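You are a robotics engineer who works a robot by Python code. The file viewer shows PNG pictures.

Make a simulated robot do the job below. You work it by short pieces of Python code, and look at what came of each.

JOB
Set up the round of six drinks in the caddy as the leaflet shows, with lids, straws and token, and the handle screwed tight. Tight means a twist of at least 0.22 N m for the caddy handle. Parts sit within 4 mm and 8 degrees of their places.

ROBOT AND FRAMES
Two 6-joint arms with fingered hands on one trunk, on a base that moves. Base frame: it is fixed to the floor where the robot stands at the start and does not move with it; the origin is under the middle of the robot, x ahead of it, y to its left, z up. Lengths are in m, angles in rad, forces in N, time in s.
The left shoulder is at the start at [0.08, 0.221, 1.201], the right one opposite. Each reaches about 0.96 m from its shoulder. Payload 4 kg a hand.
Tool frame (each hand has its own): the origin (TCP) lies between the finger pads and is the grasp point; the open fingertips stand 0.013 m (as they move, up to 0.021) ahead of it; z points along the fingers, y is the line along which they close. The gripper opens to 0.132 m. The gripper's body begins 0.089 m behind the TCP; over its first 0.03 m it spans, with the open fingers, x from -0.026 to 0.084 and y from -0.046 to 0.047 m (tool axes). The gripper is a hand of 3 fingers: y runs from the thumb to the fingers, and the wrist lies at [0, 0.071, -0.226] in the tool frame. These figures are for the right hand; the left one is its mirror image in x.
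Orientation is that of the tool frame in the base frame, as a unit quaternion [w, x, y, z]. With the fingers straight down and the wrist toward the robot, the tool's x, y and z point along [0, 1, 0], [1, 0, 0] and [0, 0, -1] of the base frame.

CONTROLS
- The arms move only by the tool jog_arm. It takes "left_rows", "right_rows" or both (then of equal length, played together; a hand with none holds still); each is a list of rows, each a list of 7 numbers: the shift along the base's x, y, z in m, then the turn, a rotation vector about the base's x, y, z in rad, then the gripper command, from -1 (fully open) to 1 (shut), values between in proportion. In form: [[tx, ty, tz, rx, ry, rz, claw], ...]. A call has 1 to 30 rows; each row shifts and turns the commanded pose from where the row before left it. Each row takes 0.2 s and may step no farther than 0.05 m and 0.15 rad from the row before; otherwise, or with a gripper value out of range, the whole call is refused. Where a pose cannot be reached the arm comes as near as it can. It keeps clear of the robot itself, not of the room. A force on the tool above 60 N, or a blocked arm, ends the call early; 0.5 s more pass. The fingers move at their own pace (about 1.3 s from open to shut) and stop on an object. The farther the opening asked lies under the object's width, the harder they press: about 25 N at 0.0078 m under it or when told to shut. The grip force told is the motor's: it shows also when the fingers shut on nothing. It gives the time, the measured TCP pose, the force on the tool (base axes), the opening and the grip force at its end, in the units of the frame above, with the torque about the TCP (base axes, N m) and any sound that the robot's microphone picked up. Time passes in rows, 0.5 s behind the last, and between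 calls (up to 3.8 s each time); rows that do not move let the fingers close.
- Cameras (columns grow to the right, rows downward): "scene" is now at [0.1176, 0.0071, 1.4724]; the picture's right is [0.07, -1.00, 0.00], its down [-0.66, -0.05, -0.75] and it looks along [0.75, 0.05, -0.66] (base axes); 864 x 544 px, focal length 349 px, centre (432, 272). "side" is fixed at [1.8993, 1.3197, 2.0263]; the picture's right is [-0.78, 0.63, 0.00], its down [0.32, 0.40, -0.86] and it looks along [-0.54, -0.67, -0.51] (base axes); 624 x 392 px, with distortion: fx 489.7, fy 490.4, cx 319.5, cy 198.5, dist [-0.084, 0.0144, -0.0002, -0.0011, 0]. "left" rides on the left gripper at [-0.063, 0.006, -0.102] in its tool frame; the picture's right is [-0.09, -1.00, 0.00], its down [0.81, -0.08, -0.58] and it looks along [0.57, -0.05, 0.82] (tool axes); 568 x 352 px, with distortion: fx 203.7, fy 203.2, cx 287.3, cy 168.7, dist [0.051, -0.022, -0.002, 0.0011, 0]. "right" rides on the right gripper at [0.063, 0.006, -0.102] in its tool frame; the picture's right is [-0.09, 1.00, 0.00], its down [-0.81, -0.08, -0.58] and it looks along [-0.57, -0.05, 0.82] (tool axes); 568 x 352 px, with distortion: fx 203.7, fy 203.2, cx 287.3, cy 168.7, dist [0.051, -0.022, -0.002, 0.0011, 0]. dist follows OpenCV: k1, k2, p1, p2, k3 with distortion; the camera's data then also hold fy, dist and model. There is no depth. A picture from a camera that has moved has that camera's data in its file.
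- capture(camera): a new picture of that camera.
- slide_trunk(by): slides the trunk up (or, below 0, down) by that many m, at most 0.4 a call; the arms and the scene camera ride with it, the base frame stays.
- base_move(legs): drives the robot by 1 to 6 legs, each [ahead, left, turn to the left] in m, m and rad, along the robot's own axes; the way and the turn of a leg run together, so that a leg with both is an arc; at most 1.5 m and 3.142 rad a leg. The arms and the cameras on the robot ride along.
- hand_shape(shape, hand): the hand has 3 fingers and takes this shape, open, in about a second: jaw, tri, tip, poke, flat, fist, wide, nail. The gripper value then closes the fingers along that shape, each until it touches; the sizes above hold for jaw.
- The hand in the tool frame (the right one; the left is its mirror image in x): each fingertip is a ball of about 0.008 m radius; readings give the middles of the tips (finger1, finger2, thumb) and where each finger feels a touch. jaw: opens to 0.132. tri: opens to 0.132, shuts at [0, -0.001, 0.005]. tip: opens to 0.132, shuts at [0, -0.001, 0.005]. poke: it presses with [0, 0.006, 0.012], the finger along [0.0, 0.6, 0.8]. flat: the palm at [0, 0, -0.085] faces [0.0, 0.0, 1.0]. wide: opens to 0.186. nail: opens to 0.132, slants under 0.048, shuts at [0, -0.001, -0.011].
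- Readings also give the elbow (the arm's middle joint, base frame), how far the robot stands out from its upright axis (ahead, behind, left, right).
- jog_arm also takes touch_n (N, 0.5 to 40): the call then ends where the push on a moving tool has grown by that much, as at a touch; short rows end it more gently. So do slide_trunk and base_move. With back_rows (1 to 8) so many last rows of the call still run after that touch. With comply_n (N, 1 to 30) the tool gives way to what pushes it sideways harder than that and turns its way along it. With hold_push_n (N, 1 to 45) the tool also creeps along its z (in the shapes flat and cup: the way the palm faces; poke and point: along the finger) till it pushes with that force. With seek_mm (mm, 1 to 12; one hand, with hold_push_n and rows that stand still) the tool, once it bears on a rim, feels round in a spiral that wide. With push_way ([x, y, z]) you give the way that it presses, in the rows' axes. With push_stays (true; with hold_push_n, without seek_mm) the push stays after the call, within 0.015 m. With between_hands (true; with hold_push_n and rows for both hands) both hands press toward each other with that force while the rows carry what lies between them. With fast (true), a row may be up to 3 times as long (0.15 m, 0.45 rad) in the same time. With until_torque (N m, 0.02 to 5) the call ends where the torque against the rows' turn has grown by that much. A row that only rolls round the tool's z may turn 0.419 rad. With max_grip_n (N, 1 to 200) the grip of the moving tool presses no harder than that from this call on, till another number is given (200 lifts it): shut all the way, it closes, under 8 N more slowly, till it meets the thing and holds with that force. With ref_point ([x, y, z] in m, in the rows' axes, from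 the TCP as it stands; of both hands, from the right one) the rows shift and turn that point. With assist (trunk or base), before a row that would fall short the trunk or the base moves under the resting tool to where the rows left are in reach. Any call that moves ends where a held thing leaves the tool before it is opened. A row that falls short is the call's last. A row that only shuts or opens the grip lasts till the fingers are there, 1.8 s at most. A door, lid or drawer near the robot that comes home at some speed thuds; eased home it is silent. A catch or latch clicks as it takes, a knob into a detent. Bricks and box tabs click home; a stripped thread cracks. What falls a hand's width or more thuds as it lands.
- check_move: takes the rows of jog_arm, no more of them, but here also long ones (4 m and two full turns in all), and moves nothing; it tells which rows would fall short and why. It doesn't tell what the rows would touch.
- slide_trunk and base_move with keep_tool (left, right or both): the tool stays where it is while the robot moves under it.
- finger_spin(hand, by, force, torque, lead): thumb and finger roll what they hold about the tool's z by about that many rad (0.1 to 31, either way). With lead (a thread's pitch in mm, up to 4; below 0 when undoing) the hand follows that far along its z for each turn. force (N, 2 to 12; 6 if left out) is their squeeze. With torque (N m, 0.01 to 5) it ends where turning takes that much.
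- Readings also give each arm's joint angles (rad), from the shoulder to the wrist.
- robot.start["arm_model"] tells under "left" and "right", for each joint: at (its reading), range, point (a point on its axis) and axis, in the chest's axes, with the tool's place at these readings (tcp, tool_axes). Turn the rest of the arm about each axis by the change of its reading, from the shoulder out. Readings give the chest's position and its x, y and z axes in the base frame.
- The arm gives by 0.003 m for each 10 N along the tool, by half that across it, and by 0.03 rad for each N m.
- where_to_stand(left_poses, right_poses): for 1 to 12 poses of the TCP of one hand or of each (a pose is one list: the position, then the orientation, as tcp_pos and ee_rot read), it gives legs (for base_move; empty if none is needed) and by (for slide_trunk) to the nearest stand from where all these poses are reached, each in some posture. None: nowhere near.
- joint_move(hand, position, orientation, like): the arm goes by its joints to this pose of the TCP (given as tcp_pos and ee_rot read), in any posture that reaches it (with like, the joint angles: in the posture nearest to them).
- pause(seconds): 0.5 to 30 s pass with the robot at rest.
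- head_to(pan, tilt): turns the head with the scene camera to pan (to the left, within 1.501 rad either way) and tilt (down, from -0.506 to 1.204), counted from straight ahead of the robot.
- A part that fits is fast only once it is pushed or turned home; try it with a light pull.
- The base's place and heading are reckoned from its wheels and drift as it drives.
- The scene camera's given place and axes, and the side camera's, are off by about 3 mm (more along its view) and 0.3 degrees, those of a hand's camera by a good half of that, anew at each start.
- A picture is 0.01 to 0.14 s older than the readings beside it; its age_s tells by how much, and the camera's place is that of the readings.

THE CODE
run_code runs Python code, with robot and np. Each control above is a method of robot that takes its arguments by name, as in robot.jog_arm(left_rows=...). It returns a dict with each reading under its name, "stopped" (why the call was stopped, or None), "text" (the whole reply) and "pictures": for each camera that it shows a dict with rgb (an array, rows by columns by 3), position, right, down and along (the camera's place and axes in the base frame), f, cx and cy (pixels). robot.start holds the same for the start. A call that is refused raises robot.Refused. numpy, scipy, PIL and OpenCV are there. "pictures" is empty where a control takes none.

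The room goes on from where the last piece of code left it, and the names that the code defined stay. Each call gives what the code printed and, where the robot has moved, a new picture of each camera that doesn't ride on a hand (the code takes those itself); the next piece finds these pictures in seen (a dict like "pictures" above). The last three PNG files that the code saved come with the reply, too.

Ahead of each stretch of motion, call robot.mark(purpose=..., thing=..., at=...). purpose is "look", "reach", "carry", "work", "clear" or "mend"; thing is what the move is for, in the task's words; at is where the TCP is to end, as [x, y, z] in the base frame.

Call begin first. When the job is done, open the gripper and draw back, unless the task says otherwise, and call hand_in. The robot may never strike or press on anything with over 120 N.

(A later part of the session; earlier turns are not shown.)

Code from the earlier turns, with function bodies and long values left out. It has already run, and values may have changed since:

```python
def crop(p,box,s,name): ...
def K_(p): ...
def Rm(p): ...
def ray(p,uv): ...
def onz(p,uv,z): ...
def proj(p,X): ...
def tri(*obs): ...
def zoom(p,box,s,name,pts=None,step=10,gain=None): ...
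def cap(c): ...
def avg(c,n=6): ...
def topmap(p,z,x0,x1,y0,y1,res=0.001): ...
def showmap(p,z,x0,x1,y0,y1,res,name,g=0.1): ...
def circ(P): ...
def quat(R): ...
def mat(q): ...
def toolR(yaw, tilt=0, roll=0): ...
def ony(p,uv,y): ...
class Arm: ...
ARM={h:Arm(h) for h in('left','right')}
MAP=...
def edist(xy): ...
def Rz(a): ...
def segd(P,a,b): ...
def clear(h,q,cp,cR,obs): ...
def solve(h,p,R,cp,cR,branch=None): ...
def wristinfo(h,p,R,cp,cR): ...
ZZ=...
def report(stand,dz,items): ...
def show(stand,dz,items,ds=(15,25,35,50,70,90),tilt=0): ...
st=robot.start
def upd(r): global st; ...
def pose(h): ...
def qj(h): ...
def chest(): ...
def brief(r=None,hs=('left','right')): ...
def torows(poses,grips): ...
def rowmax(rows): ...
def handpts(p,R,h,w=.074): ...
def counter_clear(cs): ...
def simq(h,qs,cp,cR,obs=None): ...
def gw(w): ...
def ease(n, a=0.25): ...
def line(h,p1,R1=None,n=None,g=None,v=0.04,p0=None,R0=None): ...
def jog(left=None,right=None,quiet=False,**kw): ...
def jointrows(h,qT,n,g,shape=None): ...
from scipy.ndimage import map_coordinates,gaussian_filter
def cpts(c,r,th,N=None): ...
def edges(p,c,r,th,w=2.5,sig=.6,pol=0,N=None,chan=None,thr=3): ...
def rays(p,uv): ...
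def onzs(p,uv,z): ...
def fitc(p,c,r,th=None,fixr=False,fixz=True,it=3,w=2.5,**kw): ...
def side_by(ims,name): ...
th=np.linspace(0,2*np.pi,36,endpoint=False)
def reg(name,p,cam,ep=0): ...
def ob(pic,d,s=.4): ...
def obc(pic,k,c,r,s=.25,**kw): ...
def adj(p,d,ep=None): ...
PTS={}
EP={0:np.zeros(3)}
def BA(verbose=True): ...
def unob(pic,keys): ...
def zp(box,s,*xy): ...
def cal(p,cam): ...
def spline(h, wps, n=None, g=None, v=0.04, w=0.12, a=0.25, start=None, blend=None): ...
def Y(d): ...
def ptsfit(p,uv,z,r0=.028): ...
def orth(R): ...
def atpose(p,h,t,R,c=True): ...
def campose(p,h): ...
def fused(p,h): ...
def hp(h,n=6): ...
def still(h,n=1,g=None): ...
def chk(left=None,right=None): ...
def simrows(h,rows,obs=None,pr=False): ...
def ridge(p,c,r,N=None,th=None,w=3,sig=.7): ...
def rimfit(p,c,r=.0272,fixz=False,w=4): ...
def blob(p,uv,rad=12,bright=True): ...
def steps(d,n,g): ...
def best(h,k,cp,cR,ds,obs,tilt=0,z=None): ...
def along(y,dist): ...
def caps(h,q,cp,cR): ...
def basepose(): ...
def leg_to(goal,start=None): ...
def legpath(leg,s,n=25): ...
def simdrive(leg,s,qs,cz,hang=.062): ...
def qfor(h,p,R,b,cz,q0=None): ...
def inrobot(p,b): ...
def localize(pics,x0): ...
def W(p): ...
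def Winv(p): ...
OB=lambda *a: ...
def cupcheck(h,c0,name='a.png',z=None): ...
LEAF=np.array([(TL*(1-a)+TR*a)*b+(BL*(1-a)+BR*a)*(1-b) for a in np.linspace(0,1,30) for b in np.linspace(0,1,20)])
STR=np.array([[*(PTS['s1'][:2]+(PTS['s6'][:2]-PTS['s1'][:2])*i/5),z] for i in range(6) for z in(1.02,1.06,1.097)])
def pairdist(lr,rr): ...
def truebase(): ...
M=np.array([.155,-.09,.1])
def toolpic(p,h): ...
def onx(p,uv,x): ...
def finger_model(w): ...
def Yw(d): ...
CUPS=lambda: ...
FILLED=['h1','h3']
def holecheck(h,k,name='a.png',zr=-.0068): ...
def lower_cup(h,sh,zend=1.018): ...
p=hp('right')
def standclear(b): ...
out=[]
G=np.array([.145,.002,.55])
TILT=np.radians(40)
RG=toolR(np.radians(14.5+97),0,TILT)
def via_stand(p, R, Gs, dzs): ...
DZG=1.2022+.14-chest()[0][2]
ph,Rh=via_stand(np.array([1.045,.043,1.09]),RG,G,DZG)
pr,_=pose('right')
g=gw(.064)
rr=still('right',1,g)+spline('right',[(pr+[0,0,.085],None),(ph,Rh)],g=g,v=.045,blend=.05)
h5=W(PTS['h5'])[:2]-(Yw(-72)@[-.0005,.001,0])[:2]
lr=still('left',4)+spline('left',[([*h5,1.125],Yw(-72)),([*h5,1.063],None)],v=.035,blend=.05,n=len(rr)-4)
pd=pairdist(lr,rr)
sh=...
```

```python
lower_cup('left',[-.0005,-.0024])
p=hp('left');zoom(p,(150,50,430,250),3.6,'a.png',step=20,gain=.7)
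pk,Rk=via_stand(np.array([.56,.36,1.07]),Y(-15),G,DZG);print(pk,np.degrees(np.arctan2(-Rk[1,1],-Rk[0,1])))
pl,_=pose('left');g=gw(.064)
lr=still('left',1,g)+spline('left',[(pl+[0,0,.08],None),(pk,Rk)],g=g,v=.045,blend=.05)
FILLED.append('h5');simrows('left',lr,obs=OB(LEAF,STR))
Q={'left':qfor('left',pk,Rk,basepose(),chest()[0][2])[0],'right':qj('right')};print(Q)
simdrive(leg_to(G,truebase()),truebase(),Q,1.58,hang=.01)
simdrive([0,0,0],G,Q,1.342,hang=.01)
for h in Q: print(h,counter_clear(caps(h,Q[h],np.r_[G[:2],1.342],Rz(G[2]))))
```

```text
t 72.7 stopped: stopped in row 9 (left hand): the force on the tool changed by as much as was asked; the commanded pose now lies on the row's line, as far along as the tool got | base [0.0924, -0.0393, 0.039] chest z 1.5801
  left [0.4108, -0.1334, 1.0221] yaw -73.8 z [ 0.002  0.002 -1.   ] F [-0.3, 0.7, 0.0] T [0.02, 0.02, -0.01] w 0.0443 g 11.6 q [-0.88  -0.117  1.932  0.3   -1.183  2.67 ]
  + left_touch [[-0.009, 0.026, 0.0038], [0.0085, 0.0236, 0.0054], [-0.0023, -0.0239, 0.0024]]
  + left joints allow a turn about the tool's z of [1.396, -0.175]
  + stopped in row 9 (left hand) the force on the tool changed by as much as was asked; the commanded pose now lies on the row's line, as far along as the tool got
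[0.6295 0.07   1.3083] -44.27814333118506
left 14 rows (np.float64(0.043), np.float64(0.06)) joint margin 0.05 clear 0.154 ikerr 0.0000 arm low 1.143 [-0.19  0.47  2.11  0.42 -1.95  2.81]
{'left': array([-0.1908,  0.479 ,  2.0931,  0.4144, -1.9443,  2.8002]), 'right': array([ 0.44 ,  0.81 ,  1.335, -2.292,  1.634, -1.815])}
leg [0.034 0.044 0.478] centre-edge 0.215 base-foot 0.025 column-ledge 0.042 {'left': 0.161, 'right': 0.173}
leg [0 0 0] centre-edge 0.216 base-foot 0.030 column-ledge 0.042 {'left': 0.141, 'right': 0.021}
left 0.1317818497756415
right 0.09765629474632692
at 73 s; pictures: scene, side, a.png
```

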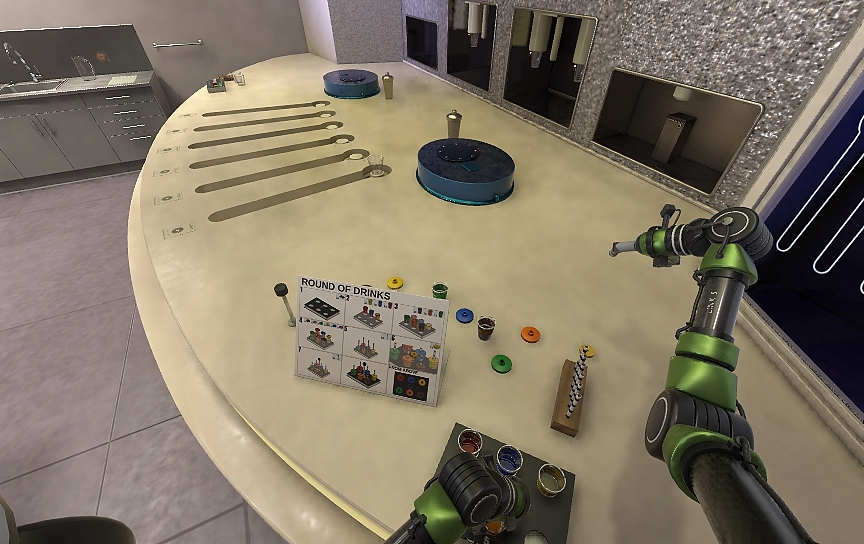

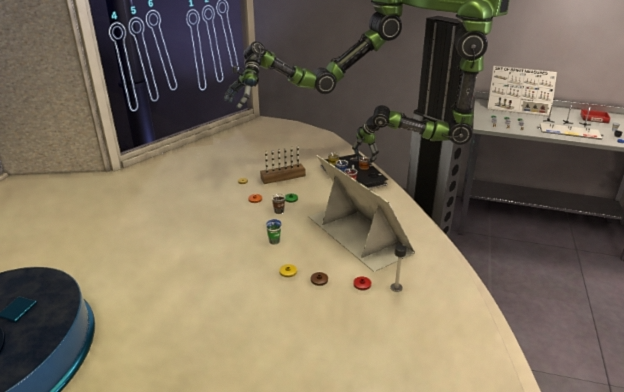

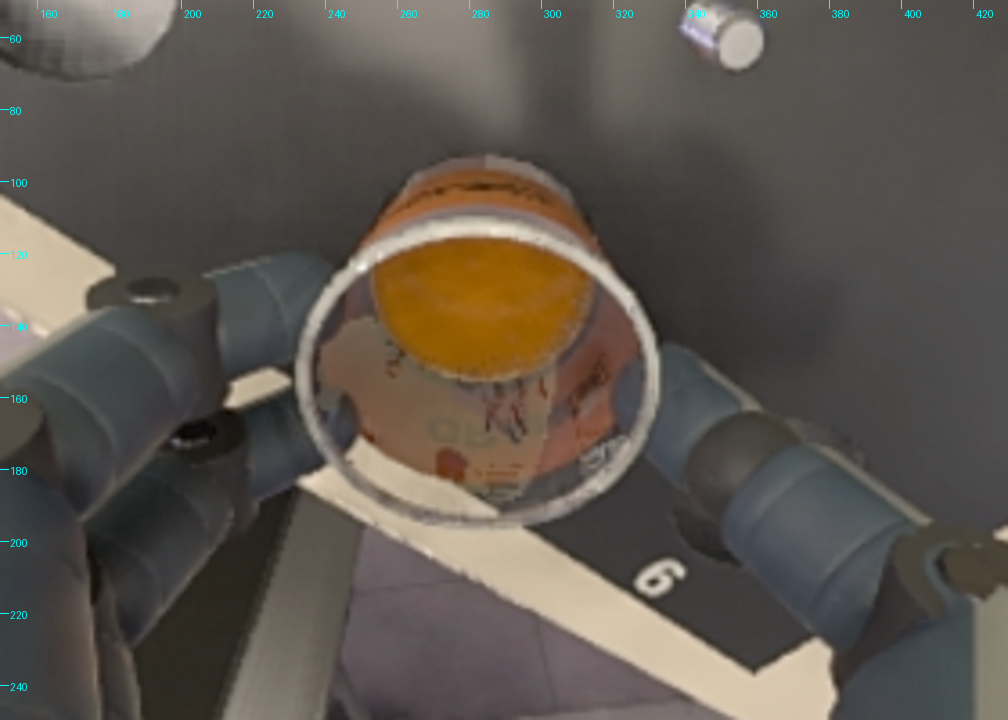

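```python
pk,Rk=via_stand(np.array([.585,.37,1.055]),Y(-12),G,DZG)
lr=still('left',1,g)+spline('left',[(pl+[0,0,.08],None),(pk,Rk)],g=g,v=.045,blend=.05)
simrows('left',lr,obs=OB(LEAF,STR))
if chk(lr):
    robot.mark(purpose='clear',thing='orange cup',at=pk.tolist())
    jog(left=lr)
    robot.mark(purpose='reach',thing='green cup',at=W([*MAP['green'],1.006]).tolist())
    upd(robot.base_move(legs=[leg_to(G,truebase())]));brief()
    S11=avg('scene');S11c=cal(S11,'scene');R11=hp('right')
    ks=('h4','h6','c1','c3','c4','c6','r1','r3','lBR','lTR','lTL','glid','olid','blid','green','brown','token','knob')
    zoom(S11,(440,240,864,544),3.2,'a.png',proj(S11c,W(np.array([PTS[k] for k in ks]))),step=20,gain=.8)
    zoom(R11,(0,0,568,352),2.2,'c.png',proj(R11,W(np.array([PTS[k] for k in('green','blid','ylid','brown')]))),step=50)
```

```text
left 15 rows (np.float64(0.04), np.float64(0.061)) joint margin 0.14 clear 0.122 ikerr 0.0000 arm low 1.143 [-0.2   0.48  2.02  0.37 -1.87  2.81]
t 77.0 stopped: None | base [0.0924, -0.0393, 0.039] chest z 1.5799
  left [0.6554, 0.0678, 1.2919] yaw -41.3 z [-0.003  0.001 -1.   ] F [0.0, 0.3, -0.6] T [0.0, 0.0, -0.02] w 0.0638 g 0.1 q [-0.201  0.482  2.033  0.367 -1.876  2.806]
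  + left joints allow a turn about the tool's z of [0.524, -0.175]
t 79.3 stopped: None | base [0.1183, 0.0155, 0.52] chest z 1.58
  left [0.5657, 0.3681, 1.2934] yaw -14.0 z [-0.    -0.003 -1.   ] F [-0.3, -0.5, 0.3] T [0.01, 0.01, 0.01] w 0.0638 g 0.1 q [-0.197  0.48   2.033  0.37  -1.874  2.806]
  right [1.0129, 0.0247, 1.3272] yaw 109.8 z [ 0.607  0.217 -0.765] F [0.1, 0.3, -0.1] T [0.0, 0.01, -0.01] w 0.0844 g 0.1 q [ 0.442  0.806  1.342 -2.292  1.635 -1.813]
at 79 s; pictures: scene, side, a.png, c.png
```

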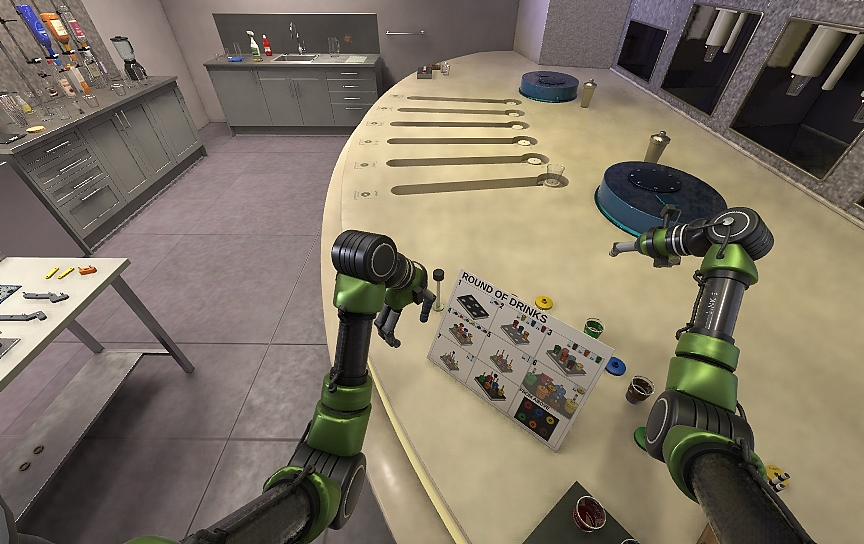

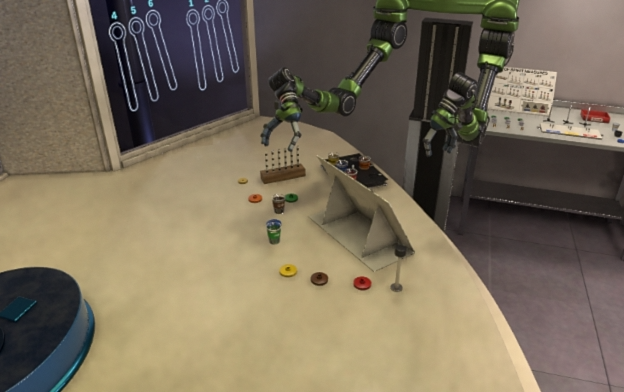

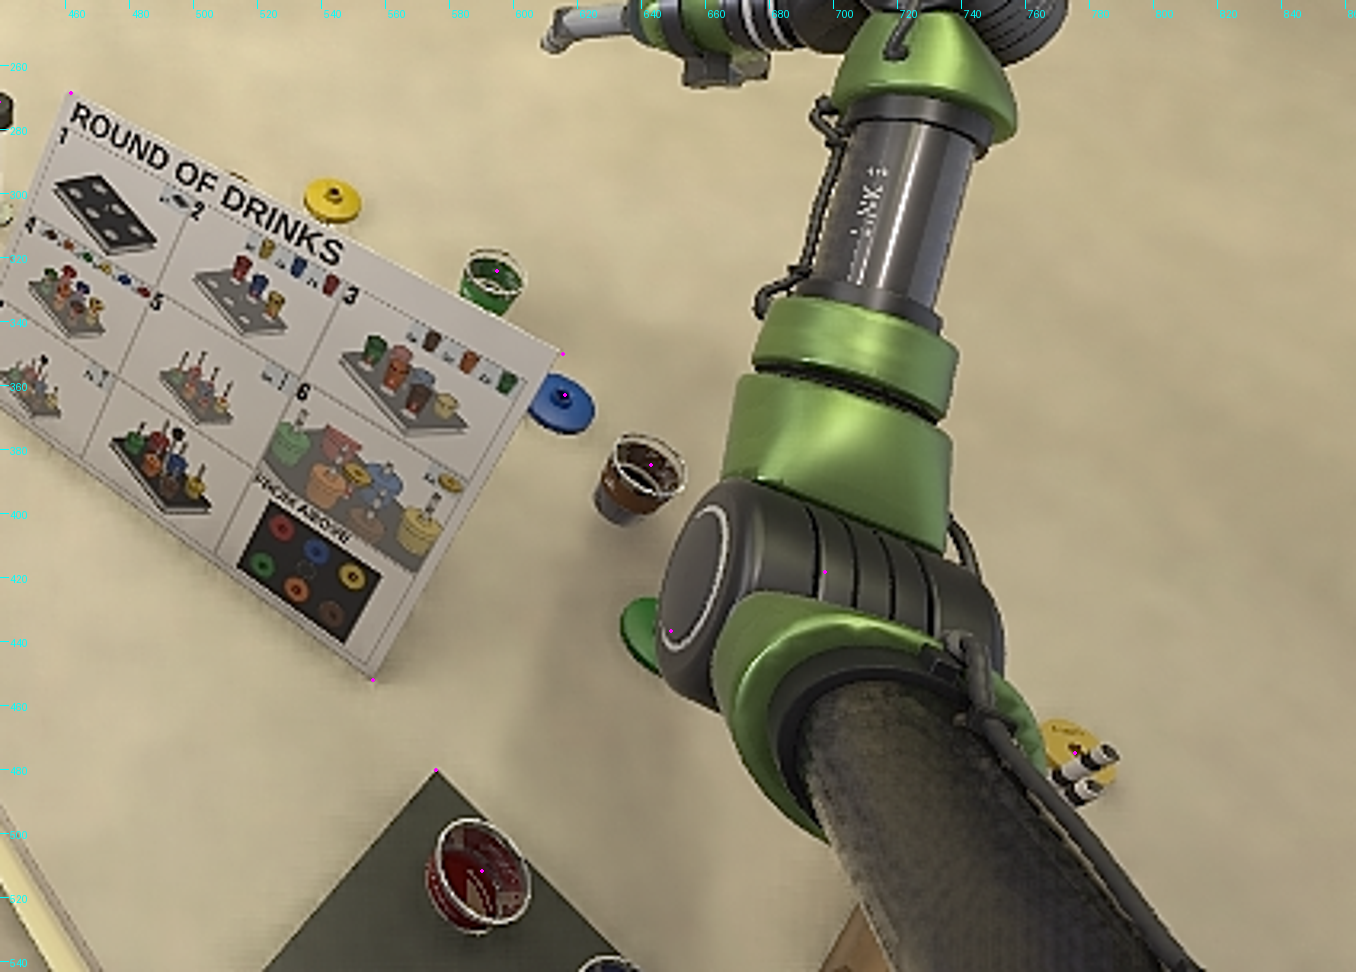

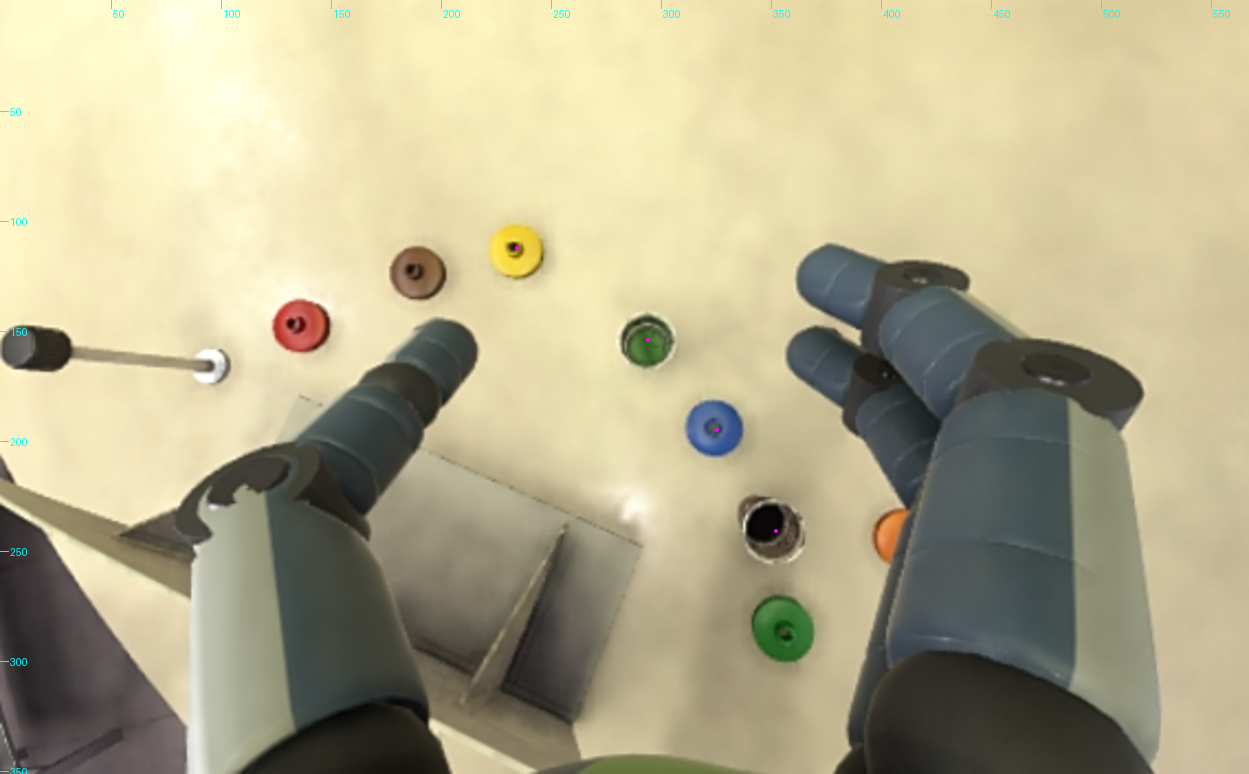

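```python
reg('S11',S11,'scene',3);reg('R11',R11['raw'],'right',3)
ob('S11',dict(zip(['lTL','lTR','lBR','c1','ylid','blid','green','brown','r1','token'],zp((440,240),3.2,(69,92),(561,352),(372,679),(436,769),(334,193),(563,393),(495,271),(649,463),(482,871),(1074,751)))),.45)
ob('R11',dict(zip(['rlid','brlid','ylid','green','blid','brown','glid','hfoot','lBR'],zp((0,0),2.2,(295,324),(413,271),(515,249),(647,341),(714,428),(775,531),(786,634),(211,366),(573,722)))),.6)
EP[3]=localize(['S11','R11'],EP[2]);DR=EP[3];print(truebase(),standclear(truebase()))
print(W(PTS['green']),rimfit(R11,W([*PTS['green'][:2],1.0205]),fixz=True,w=2),rimfit(S11c,W([*PTS['green'][:2],1.0205]),fixz=True,w=2))
cp,cR=chest();cp2=cp+[0,0,-.238]
for a,b,r in caps('right',qj('right'),cp2,cR):print(Winv(a).round(3),r,round(segd(OB(CUPS()),a,b)-r,3),round(segd(OB(LEAF),a,b)-r,3))
RGw=Rz(-DR[2])@RG;pg=W([*PTS['green'][:2],1.006])
q,e=ARM['right'].ik(cR.T@(pg-cp2),cR.T@RGw,qj('right'));print(q,e)
for a,b,r in caps('right',q,cp2,cR):print(Winv(a).round(3),r,round(segd(OB(CUPS()),a,b)-r,3),round(segd(OB(LEAF),a,b)-r,3))
```

```text
drift [ 0.0328 -0.012   0.0293] res [('R11', 'lBR', [-0.9, 2.9])]
[0.1506 0.007  0.5493] (np.float64(0.076), np.float64(0.035))
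[1.0581 0.041  1.0186] (array([1.0569, 0.0406, 1.0205]), np.float64(0.028125319625136994), 0.21486297689761805, 19) (array([1.0568, 0.0398, 1.0205]), np.float64(0.026765417764274303), 0.3775863514089255, 33)
[ 0.334 -0.141  1.342] 0.045 0.039 0.136
[ 0.629 -0.11   1.109] 0.06 0.024 0.121
[ 0.629 -0.11   1.109] 0.05 0.034 0.069
[ 0.741 -0.098  1.137] 0.036 0.132 0.055
[ 0.935 -0.078  1.263] 0.052 0.345 0.081
[ 0.935 -0.078  1.263] 0.04 0.351 0.071
[ 0.951 -0.023  1.222] 0.047 0.344 0.064
[0.979 0.015 1.175] 0.025 0.377 0.115
[ 0.4203  0.8695  0.9602 -2.2881  1.4115 -2.0377] 9.009586057904098e-06
[ 0.334 -0.141  1.342] 0.045 0.059 0.128
[ 0.643 -0.102  1.128] 0.06 0.044 0.113
[ 0.643 -0.102  1.128] 0.05 0.054 0.051
[ 0.757 -0.087  1.12 ] 0.036 0.133 0.053
[ 0.98  -0.059  1.179] 0.052 0.344 0.103
[ 0.98  -0.059  1.179] 0.04 0.356 0.115
[ 0.996 -0.004  1.138] 0.047 0.356 0.124
[1.023 0.034 1.09 ] 0.025 0.403 0.19
at 79 s; pictures: none, as the robot has not moved
```

```python
pg=np.array([1.0569,.0403,1.007])-RGw@[0,.002,0.003]+[0,0,0]
print(pg)
rr=spline('right',[(pg+[0,0,.232],RGw)],v=.035)
simrows('right',rr,obs=OB(LEAF))
if chk(None,rr):
    robot.mark(purpose='reach',thing='green cup',at=pg.tolist())
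    jog(right=rr)
    p=hp('right');c,r,m,n=rimfit(p,[1.0569,.0403,1.0205],fixz=True,w=3);print(c,r,m,n,p['t'])
    if np.linalg.norm((c-p['t'])[:2])<.008:
        upd(robot.slide_trunk(by=-.232));brief()
        R12,c=cupcheck('right',c)
```

```text
[1.0544 0.0415 1.0093]
right 4 rows (np.float64(0.031), np.float64(0.001)) joint margin 0.41 clear 0.139 ikerr 0.0000 arm low 1.287 [ 0.42  0.85  0.98 -2.29  1.41 -2.03]
t 80.6 stopped: None | base [0.1183, 0.0155, 0.518] chest z 1.5801
  right [1.0549, 0.0414, 1.24] yaw 109.9 z [ 0.606  0.219 -0.764] F [0.0, -0.9, -0.3] T [-0.02, -0.02, 0.0] w 0.0844 g 0.0 q [ 0.419  0.852  0.993 -2.29   1.419 -2.028]
  + right joints allow a turn about the tool's z of [1.571, -1.047]
[1.0568 0.0402 1.0205] 0.02788286400186528 0.14238581610587914 14 [1.0536 0.0407 1.2406]
t 84.2 stopped: None | base [0.1183, 0.0155, 0.518] chest z 1.3487
  left [0.5645, 0.3666, 1.0618] yaw -14.0 z [-0.002 -0.001 -1.   ] F [0.0, -0.3, 0.0] T [0.02, -0.02, -0.01] w 0.0638 g 0.0 q [-0.197  0.482  2.032  0.37  -1.874  2.806]
  right [1.0537, 0.0393, 1.0102] yaw 109.8 z [ 0.607  0.217 -0.765] F [0.0, 0.9, -0.1] T [0.02, 0.02, -0.02] w 0.0844 g 0.0 q [ 0.421  0.852  0.993 -2.29   1.419 -2.03 ]
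rim [1.0577 0.0394 1.0205] 0.0272 0.06 89 free z [1.0576 0.0393 1.0209] tool [ 0.0095  0.0022 -0.0044] tcp [1.0528 0.0399 1.011 ]
at 84 s; pictures: scene, side, a.png
```

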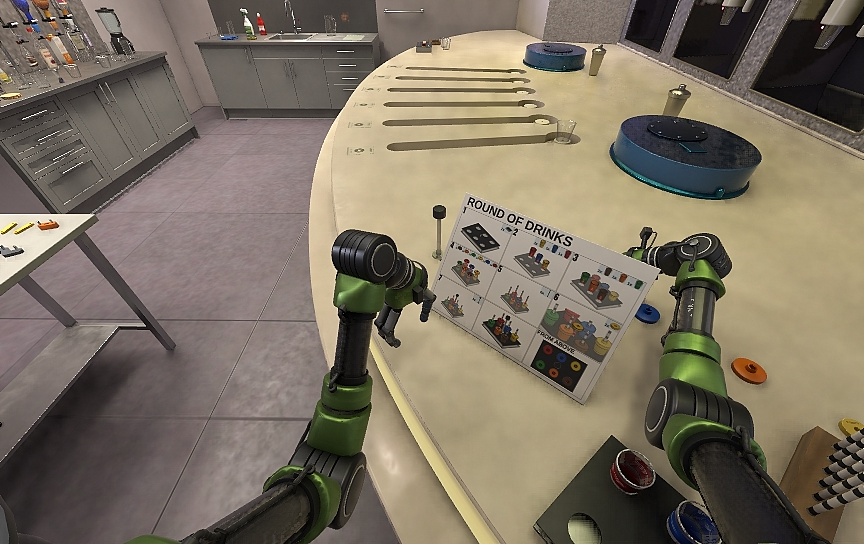

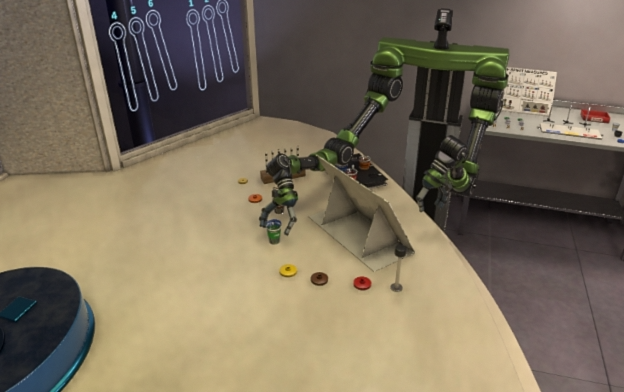

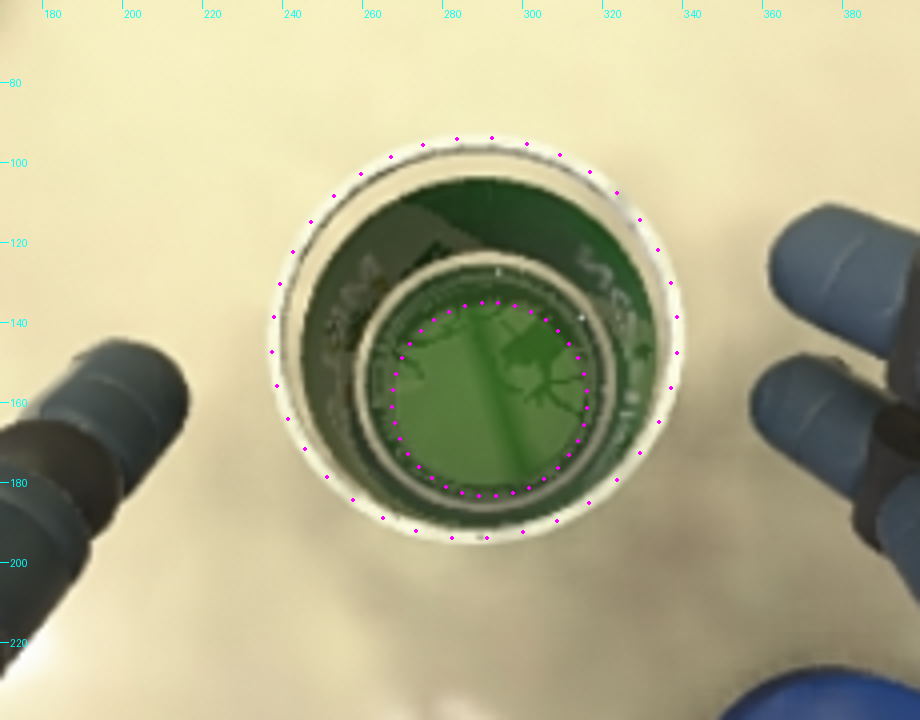

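```python
jog(right=[[.0015,.0003,-.005,0,0,0,gw(.07)]]+still('right',1,1.),max_grip_n=12)
R13,c=cupcheck('right',c)
print(st['right_fingertips'])
```

```text
t 86.5 stopped: None | base [0.1183, 0.0155, 0.518] chest z 1.3486
  right [1.0564, 0.0407, 1.0042] yaw 109.9 z [ 0.607  0.218 -0.765] F [0.1, 0.0, 1.0] T [0.03, -0.01, 0.01] w 0.044 g 11.9 q [ 0.419  0.855  0.97  -2.288  1.407 -2.044]
  + right_touch [[0.0107, 0.0258, 0.0035], [-0.0098, 0.0243, 0.006], [0.0011, -0.0235, 0.0042]]
  + right joints allow a turn about the tool's z of [1.571, -1.047]
rim [1.0576 0.0392 1.0205] 0.0273 0.11 78 free z [1.0574 0.0391 1.0214] tool [ 0.012   0.0024 -0.0105] tcp [1.0545 0.0406 1.0048]
[[0.012, 0.0309, 0.005], [-0.0114, 0.0283, 0.0054], [-0.0004, -0.0297, 0.0044]]
at 87 s; pictures: scene, side, a.png
```

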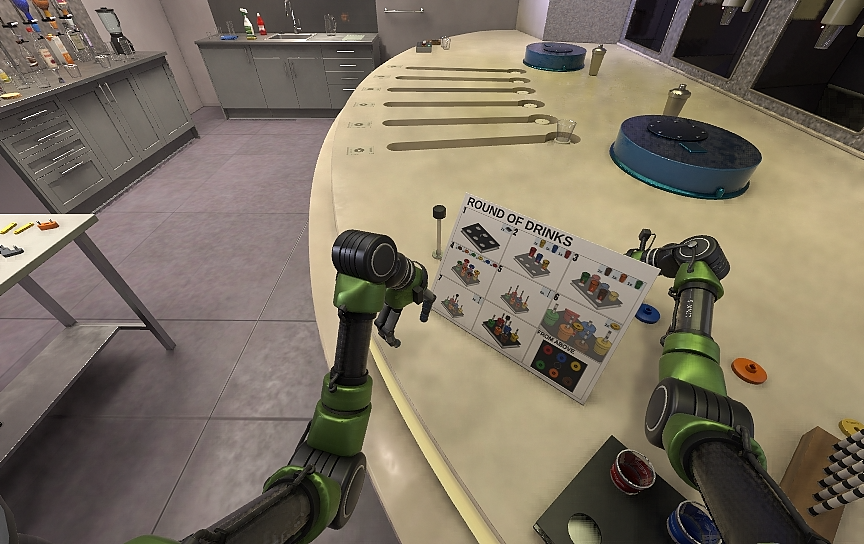

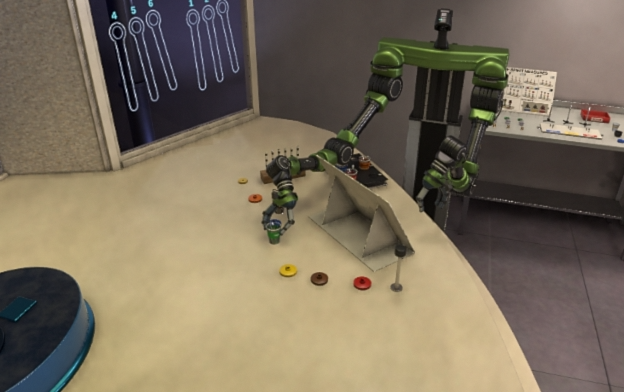

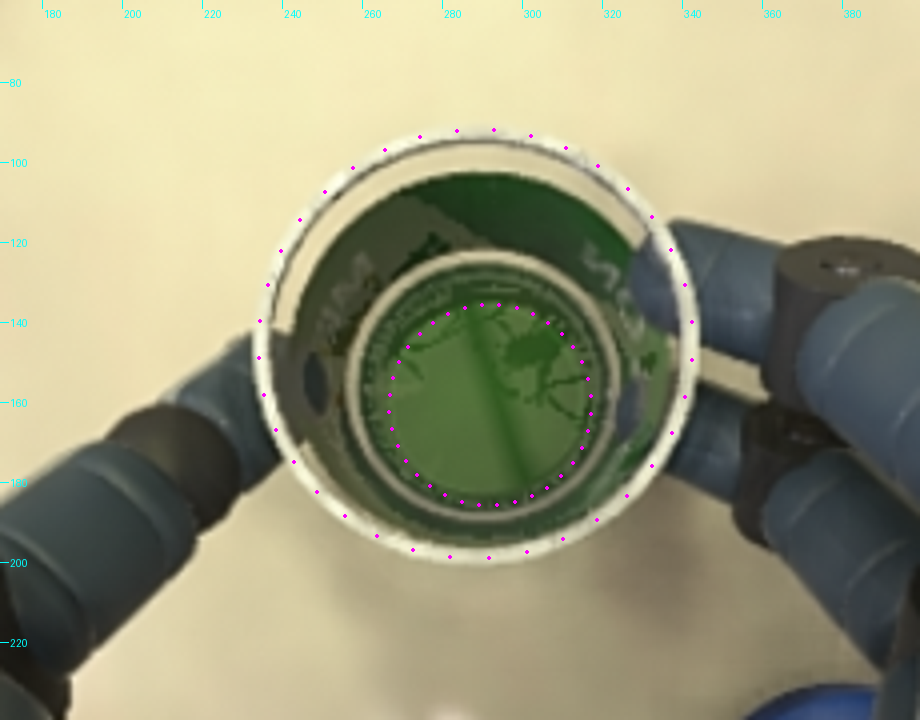

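```python
M=np.array([.15,-.085,.1]);print(standclear(M))
robot.mark(purpose='carry',thing='green cup',at=W([*MAP['h4'],1.013]).tolist())
upd(robot.slide_trunk(by=.232));brief(hs=['right'])
leg=leg_to(M,truebase());simdrive(leg,truebase(),{h:qj(h) for h in('left','right')},chest()[0][2])
if st['right_width']>.035 and not st['stopped']:
    upd(robot.base_move(legs=[leg]));brief(hs=['right'])
    robot.mark(purpose='look',thing='caddy',at=list(st['right_tcp_pos']))
    upd(robot.head_to(pan=-.12,tilt=1.08))
    S14=avg('scene');S14c=cal(S14,'scene');R14=hp('right')
    ks=('h4','h6','c1','c3','c4','c6','r1','r3','lBR','lTR','glid','olid','blid','brown','token','studtop')
    zoom(S14,(300,130,620,460),3.2,'a.png',proj(S14c,W(np.array([PTS[k] for k in ks]))),step=20,gain=.8)
    zoom(R14,(0,0,568,352),2.2,'c.png',step=50)
```

```text
(np.float64(0.056), np.float64(0.062))
t 90.0 stopped: None | base [0.1183, 0.0155, 0.518] chest z 1.5787
  right [1.0554, 0.0407, 1.2363] yaw 109.9 z [ 0.607  0.218 -0.765] F [0.5, -0.6, -1.1] T [0.01, 0.02, 0.0] w 0.044 g 11.6 q [ 0.421  0.852  0.979 -2.288  1.412 -2.039]
  + right_touch [[0.0118, 0.0254, 0.0039], [-0.0097, 0.0234, 0.0058], [0.0011, -0.0227, 0.004]]
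leg [-0.03  -0.088 -0.447] centre-edge 0.189 base-foot 0.008 column-ledge 0.038 {'left': 0.119, 'right': 0.141}
t 92.5 stopped: None | base [0.1154, -0.0778, 0.065] chest z 1.5781
  right [0.9703, -0.4647, 1.236] yaw 83.9 z [ 0.638 -0.07  -0.766] F [-0.5, -0.1, -0.5] T [-0.01, -0.01, 0.02] w 0.044 g 11.9 q [ 0.419  0.853  0.977 -2.29   1.412 -2.039]
  + right_touch [[0.0113, 0.0245, 0.0043], [-0.011, 0.0243, 0.0046], [0.0004, -0.0246, 0.0043]]
at 94 s; pictures: scene, side, a.png, c.png
```

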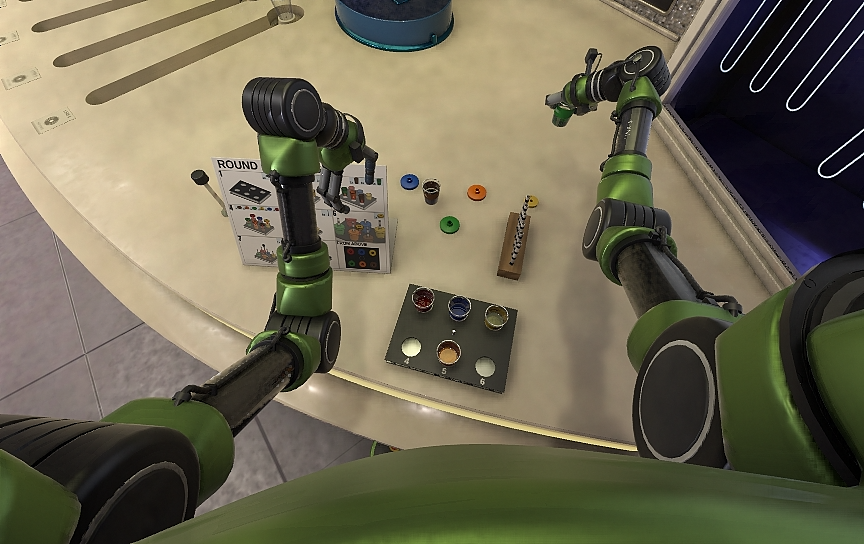

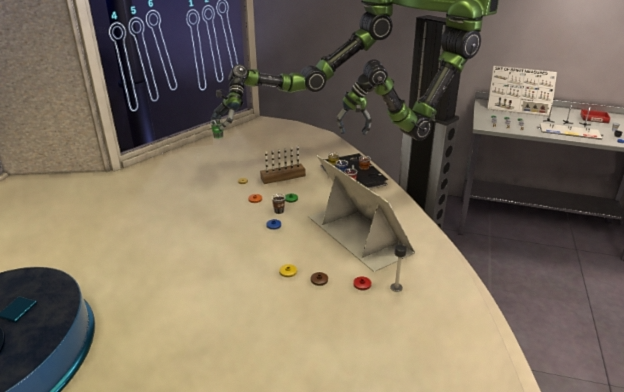

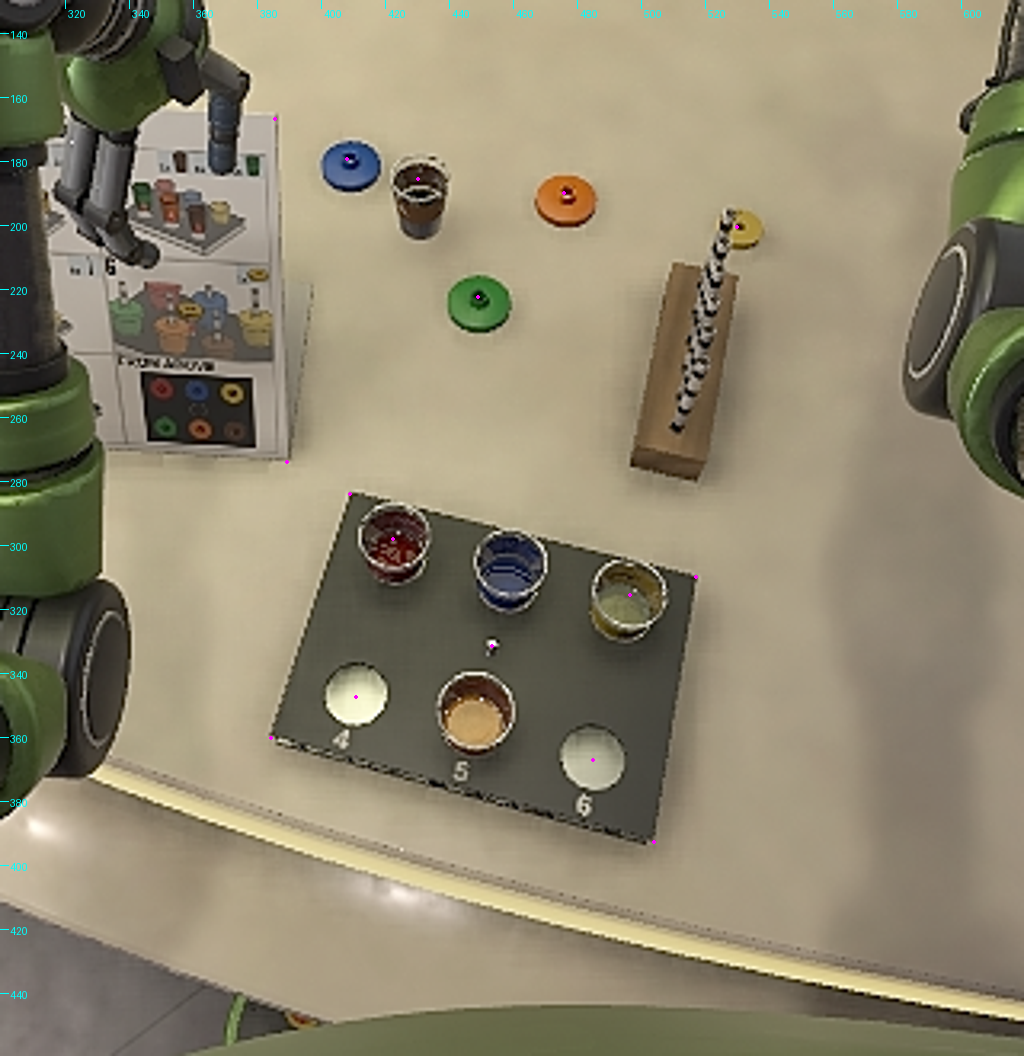

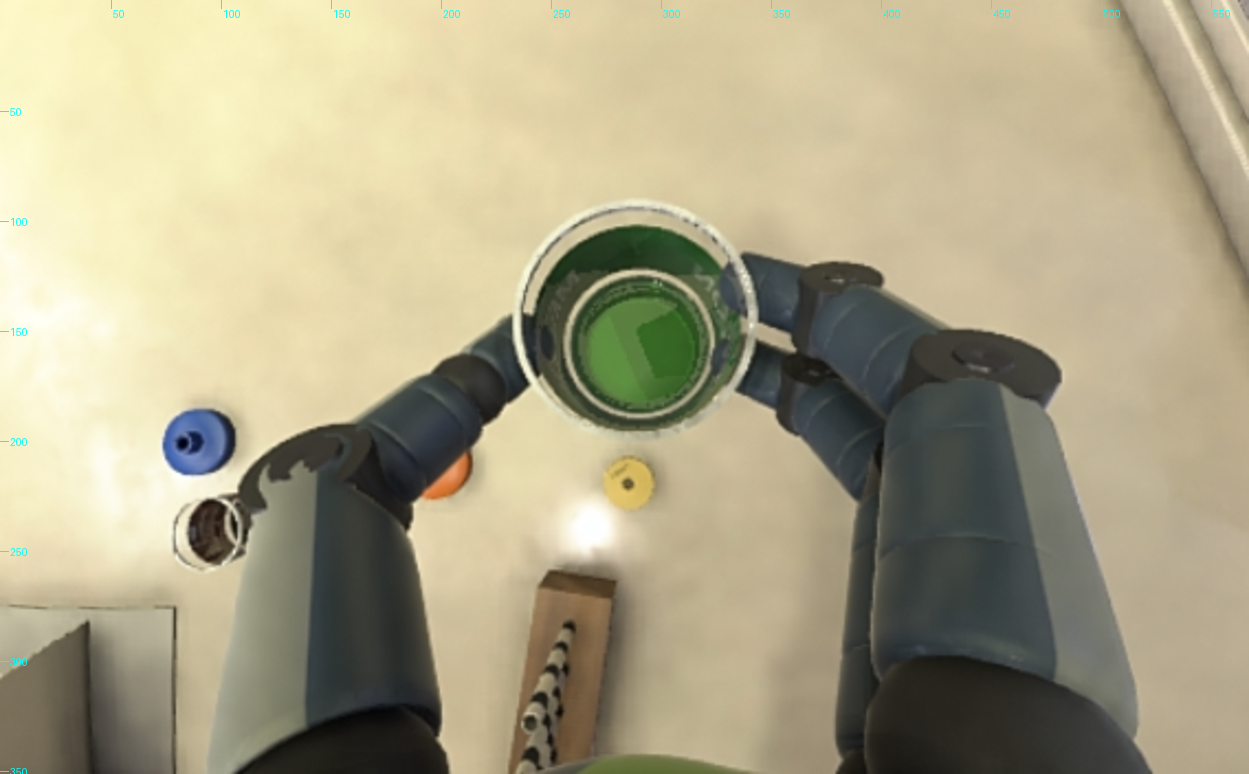

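```python
reg('S14',S14,'scene',4);reg('R14',R14['raw'],'right',4)
ob('S14',dict(zip(['lTR','lBR','c1','c3','c4','c6','blid','glid','olid','token','studtop','brown'],zp((300,130),3.2,(277,116),(290,459),(351,491),(697,576),(271,737),(653,843),(350,158),(479,296),(567,192),(740,227),(492,645),(420,178)))),.5)
for k in('h4','h6'):
    c,r,m,e=fitc(S14c,W(PTS[k]),.024);ob('S14',{k:proj(S14c,c)[0]},.25);print(k,c,r,m)
ob('R14',dict(zip(['blid','token','brown'],zp((0,0),2.2,(186,443),(628,484),(208,533)))),.6)
EP[4]=localize(['S14','R14'],EP[3]);DR=EP[4];print(truebase())
t,R=R14['t'],R14['R'];c,r,m,n=rimfit(R14,t+R@[.012,.0024,-.0105],fixz=True,w=3);off=R.T@(c-t);print(off,r,m)
RP=Rz(-DR[2])@toolR(np.radians(126),0,TILT)
h4=W(PTS['h4'])[:2]-(RP@off)[:2]
rr=spline('right',[(W([.70,-.25,1.21]),Rz(-DR[2])@toolR(np.radians(105),0,TILT)),([*h4,1.13],RP),([*h4,1.052],None)],v=.04,blend=.06)
simrows('right',rr,obs=OB(LEAF,STR,CUPS()));pd=pairdist(still('left'),rr);print(pd)
if pd>.03 and chk(None,rr):
    robot.mark(purpose='carry',thing='green cup',at=[*h4,1.013])
    jog(right=rr)
    R15=hp('right');S15=avg('scene');S15c=cal(S15,'scene')
    zoom(R15,(0,0,568,352),2.2,'a.png',proj(R15,np.r_[cpts(W(PTS['h4']),.024,th),W(np.array([PTS[k] for k in('c4','c1','studtop','r1')]))]),step=50,gain=.7)
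    zoom(S15,(370,280,490,400),8,'b.png',proj(S15c,cpts(W(PTS['h4']),.024,th)),gain=.7)
```

```text
h4 [ 0.4425 -0.0427  0.9846] 0.0227858782965387 0.4452894794503941
h6 [ 0.3838 -0.2167  0.9851] 0.022944229318001167 0.3221266819810973
drift [ 0.0312 -0.0142  0.0344] res [('R14', 'brown', [1.2, -2.2])]
[ 0.1493 -0.0879  0.0994]
[ 0.0122  0.0022 -0.0103] 0.027227028636379078 0.1080644147507942
right 26 rows (np.float64(0.037), np.float64(0.042)) joint margin 0.15 clear 0.029 ikerr 0.0000 arm low 1.141 [-0.58 -0.52  2.18 -2.37  1.08 -1.96]
0.102
t 100.1 stopped: None | base [0.1154, -0.0777, 0.065] chest z 1.5772
  right [0.438, -0.0425, 1.0531] yaw 124.0 z [ 0.536  0.36  -0.764] F [0.8, 0.3, -0.4] T [0.01, -0.01, 0.01] w 0.0436 g 12.4 q [-0.574 -0.534  2.185 -2.361  1.073 -1.967]
  + right_touch [[0.0111, 0.0249, 0.0041], [-0.0086, 0.0211, 0.0052], [0.0017, -0.0238, 0.0044]]
  + right joints allow a turn about the tool's z of [0.873, -1.047]
at 100 s; pictures: scene, side, a.png, b.png
```

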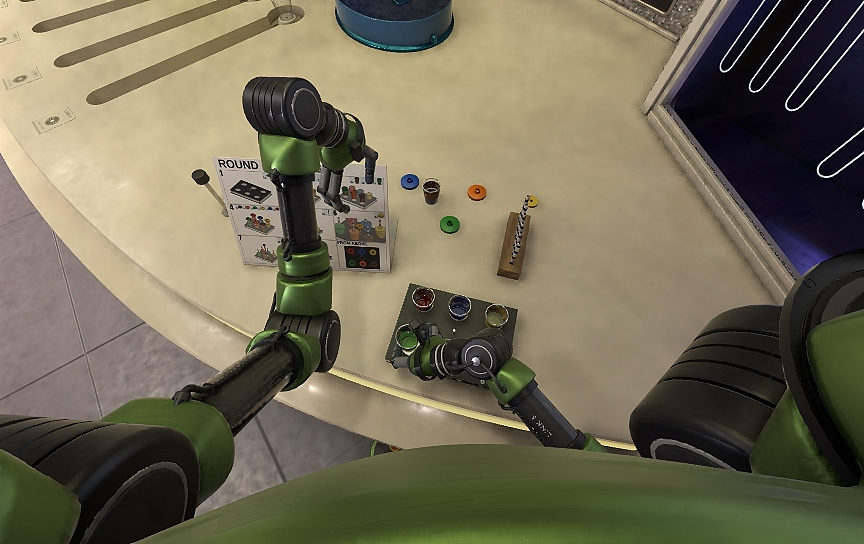

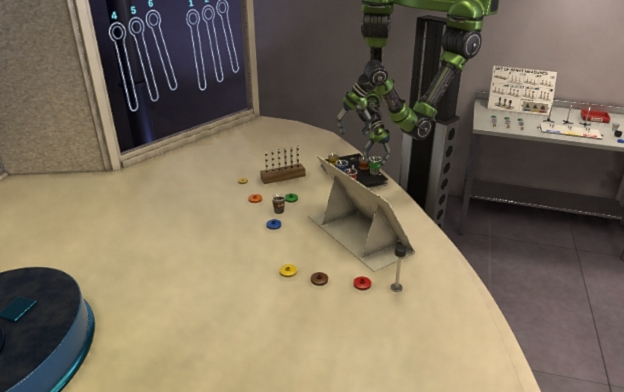

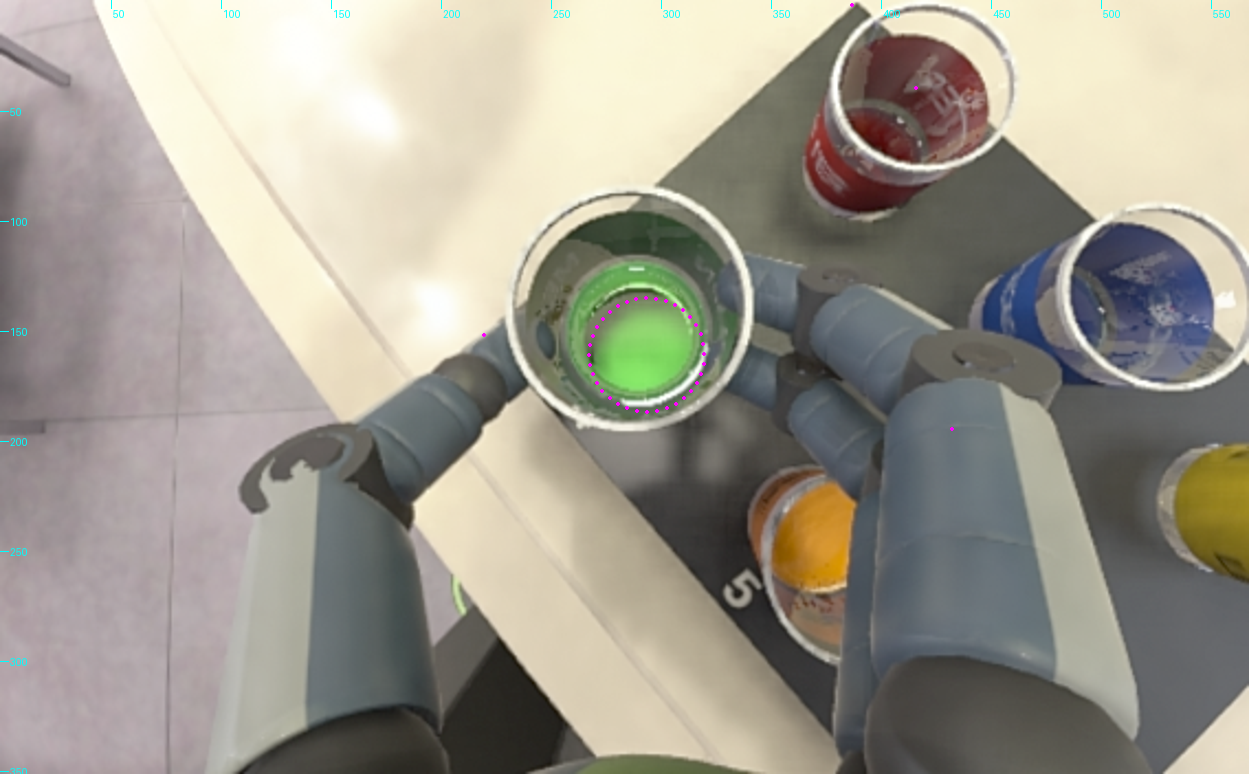

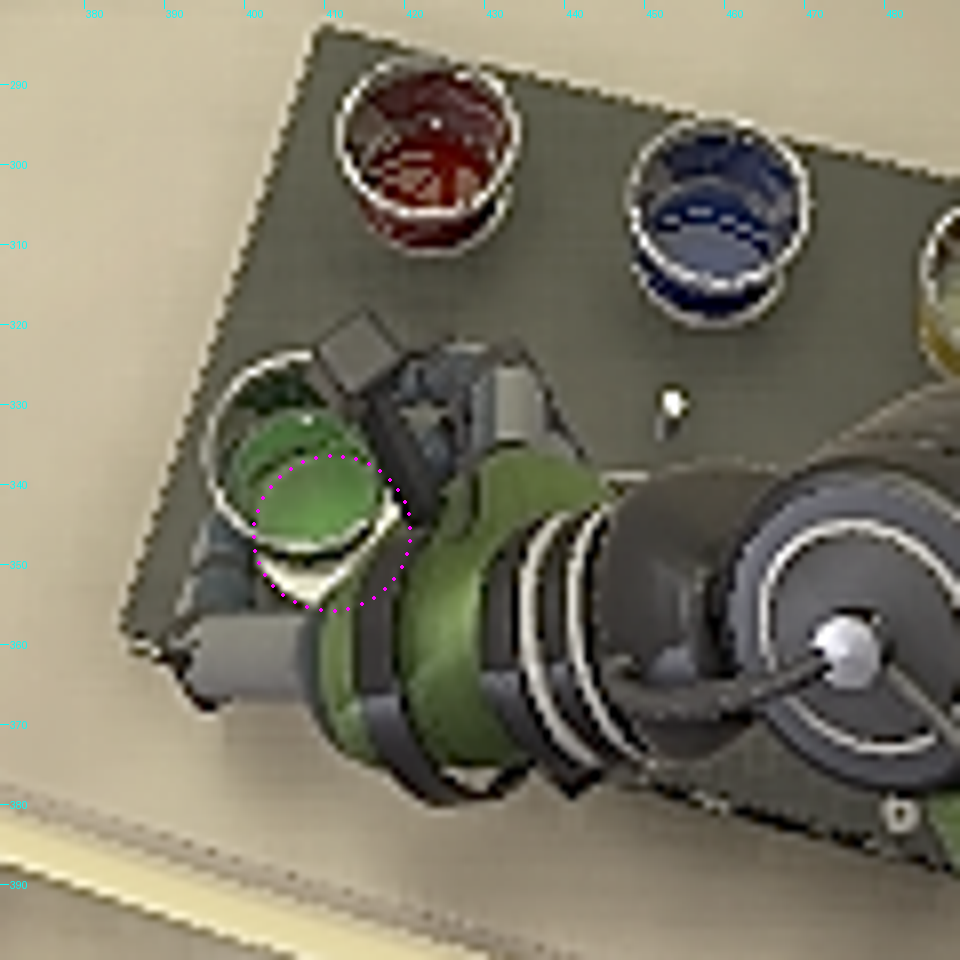

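```python
def line_edges(p,A,B,ts,w=5,sig=.7):
    im=gaussian_filter(p['rgb'].astype(float).mean(2),sig);out=[];s=np.arange(-w,w+.01,.1)
    for t in ts:
        a=proj(p,A+(B-A)*t)[0];d=proj(p,A+(B-A)*(t+.01))[0]-a;n=np.array([d[1],-d[0]])/np.linalg.norm(d);q=a+s[:,None]*n
        if q.min()<1 or q[:,0].max()>im.shape[1]-2 or q[:,1].max()>im.shape[0]-2:continue
        pr=map_coordinates(im,[q[:,1],q[:,0]],order=1);g=np.abs(pr[10:]-pr[:-10]);i=g.argmax()
        if g[i]>10:out.append(a+n*s[i+5])
    return np.array(out)
C4,C1,C6=[W(PTS[k]) for k in('c4','c1','c6')]
for A,B,ts in((C4,C1,np.linspace(.48,.95,12)),(C4,C6,np.linspace(.16,.75,12))):
    e=line_edges(R15,A,B,ts);P=onzs(R15,e,.9842);u=(B-A)[:2]/np.linalg.norm((B-A)[:2]);n=np.array([u[1],-u[0]]);print(n,((P[:,:2]-A[:2])@n*1000).round(1))
t,R=R15['t'],R15['R']
c,r,m,n=rimfit(R15,t+R@(off+[.002,0,0]),r=.0271,w=6);print(c,r,m,n,R.T@(c-t),'h4',W(PTS['h4']))
print('red rim',rimfit(R15,W(PTS['r1']),r=.0271,w=6),W(PTS['r1']))
print('scene rim',rimfit(S15c,c,fixz=True,w=2))
zoom(R15,(220,75,355,205),7,'a.png',proj(R15,np.r_[cpts(c,.0271,th),cpts(c-[0,0,.0665],.021,th),cpts(c-[0,0,.0395],.0235,th)]),gain=.8)
zoom(R13,(220,75,355,205),7,'b.png',proj(R13,np.r_[[cpts(np.array([1.0576,.0392,1.0209-d]),rr_,th) for d,rr_ in((0,.0271),(.0665,.021),(.0395,.0235))]].reshape(-1,3)),gain=.8)
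```

```text
[-0.3173 -0.9483] [1.1 1.1 1.  1.2 1.  1.1 0.9 1.  1.  1.1 1.1 1. ]
[-0.9471  0.3209] [-3.3 -0.6 -1.2 -1.1 -1.4 -1.4 -1.5 -1.6 -1.7 -1.7]
[ 0.4418 -0.0406  1.0714] 0.0271 0.11100251139647271 81 [ 0.0156  0.0012 -0.0105] h4 [ 0.4425 -0.0424  0.9846]
red rim (array([ 0.5537, -0.0797,  1.0306]), 0.0271, 0.15157913019187702, 82) [ 0.5521 -0.0779  1.0298]
scene rim (array([ 0.4419, -0.0402,  1.0714]), np.float64(0.027396426508329075), 0.6666475010699002, 61)
at 100 s; pictures: a.png, b.png
```

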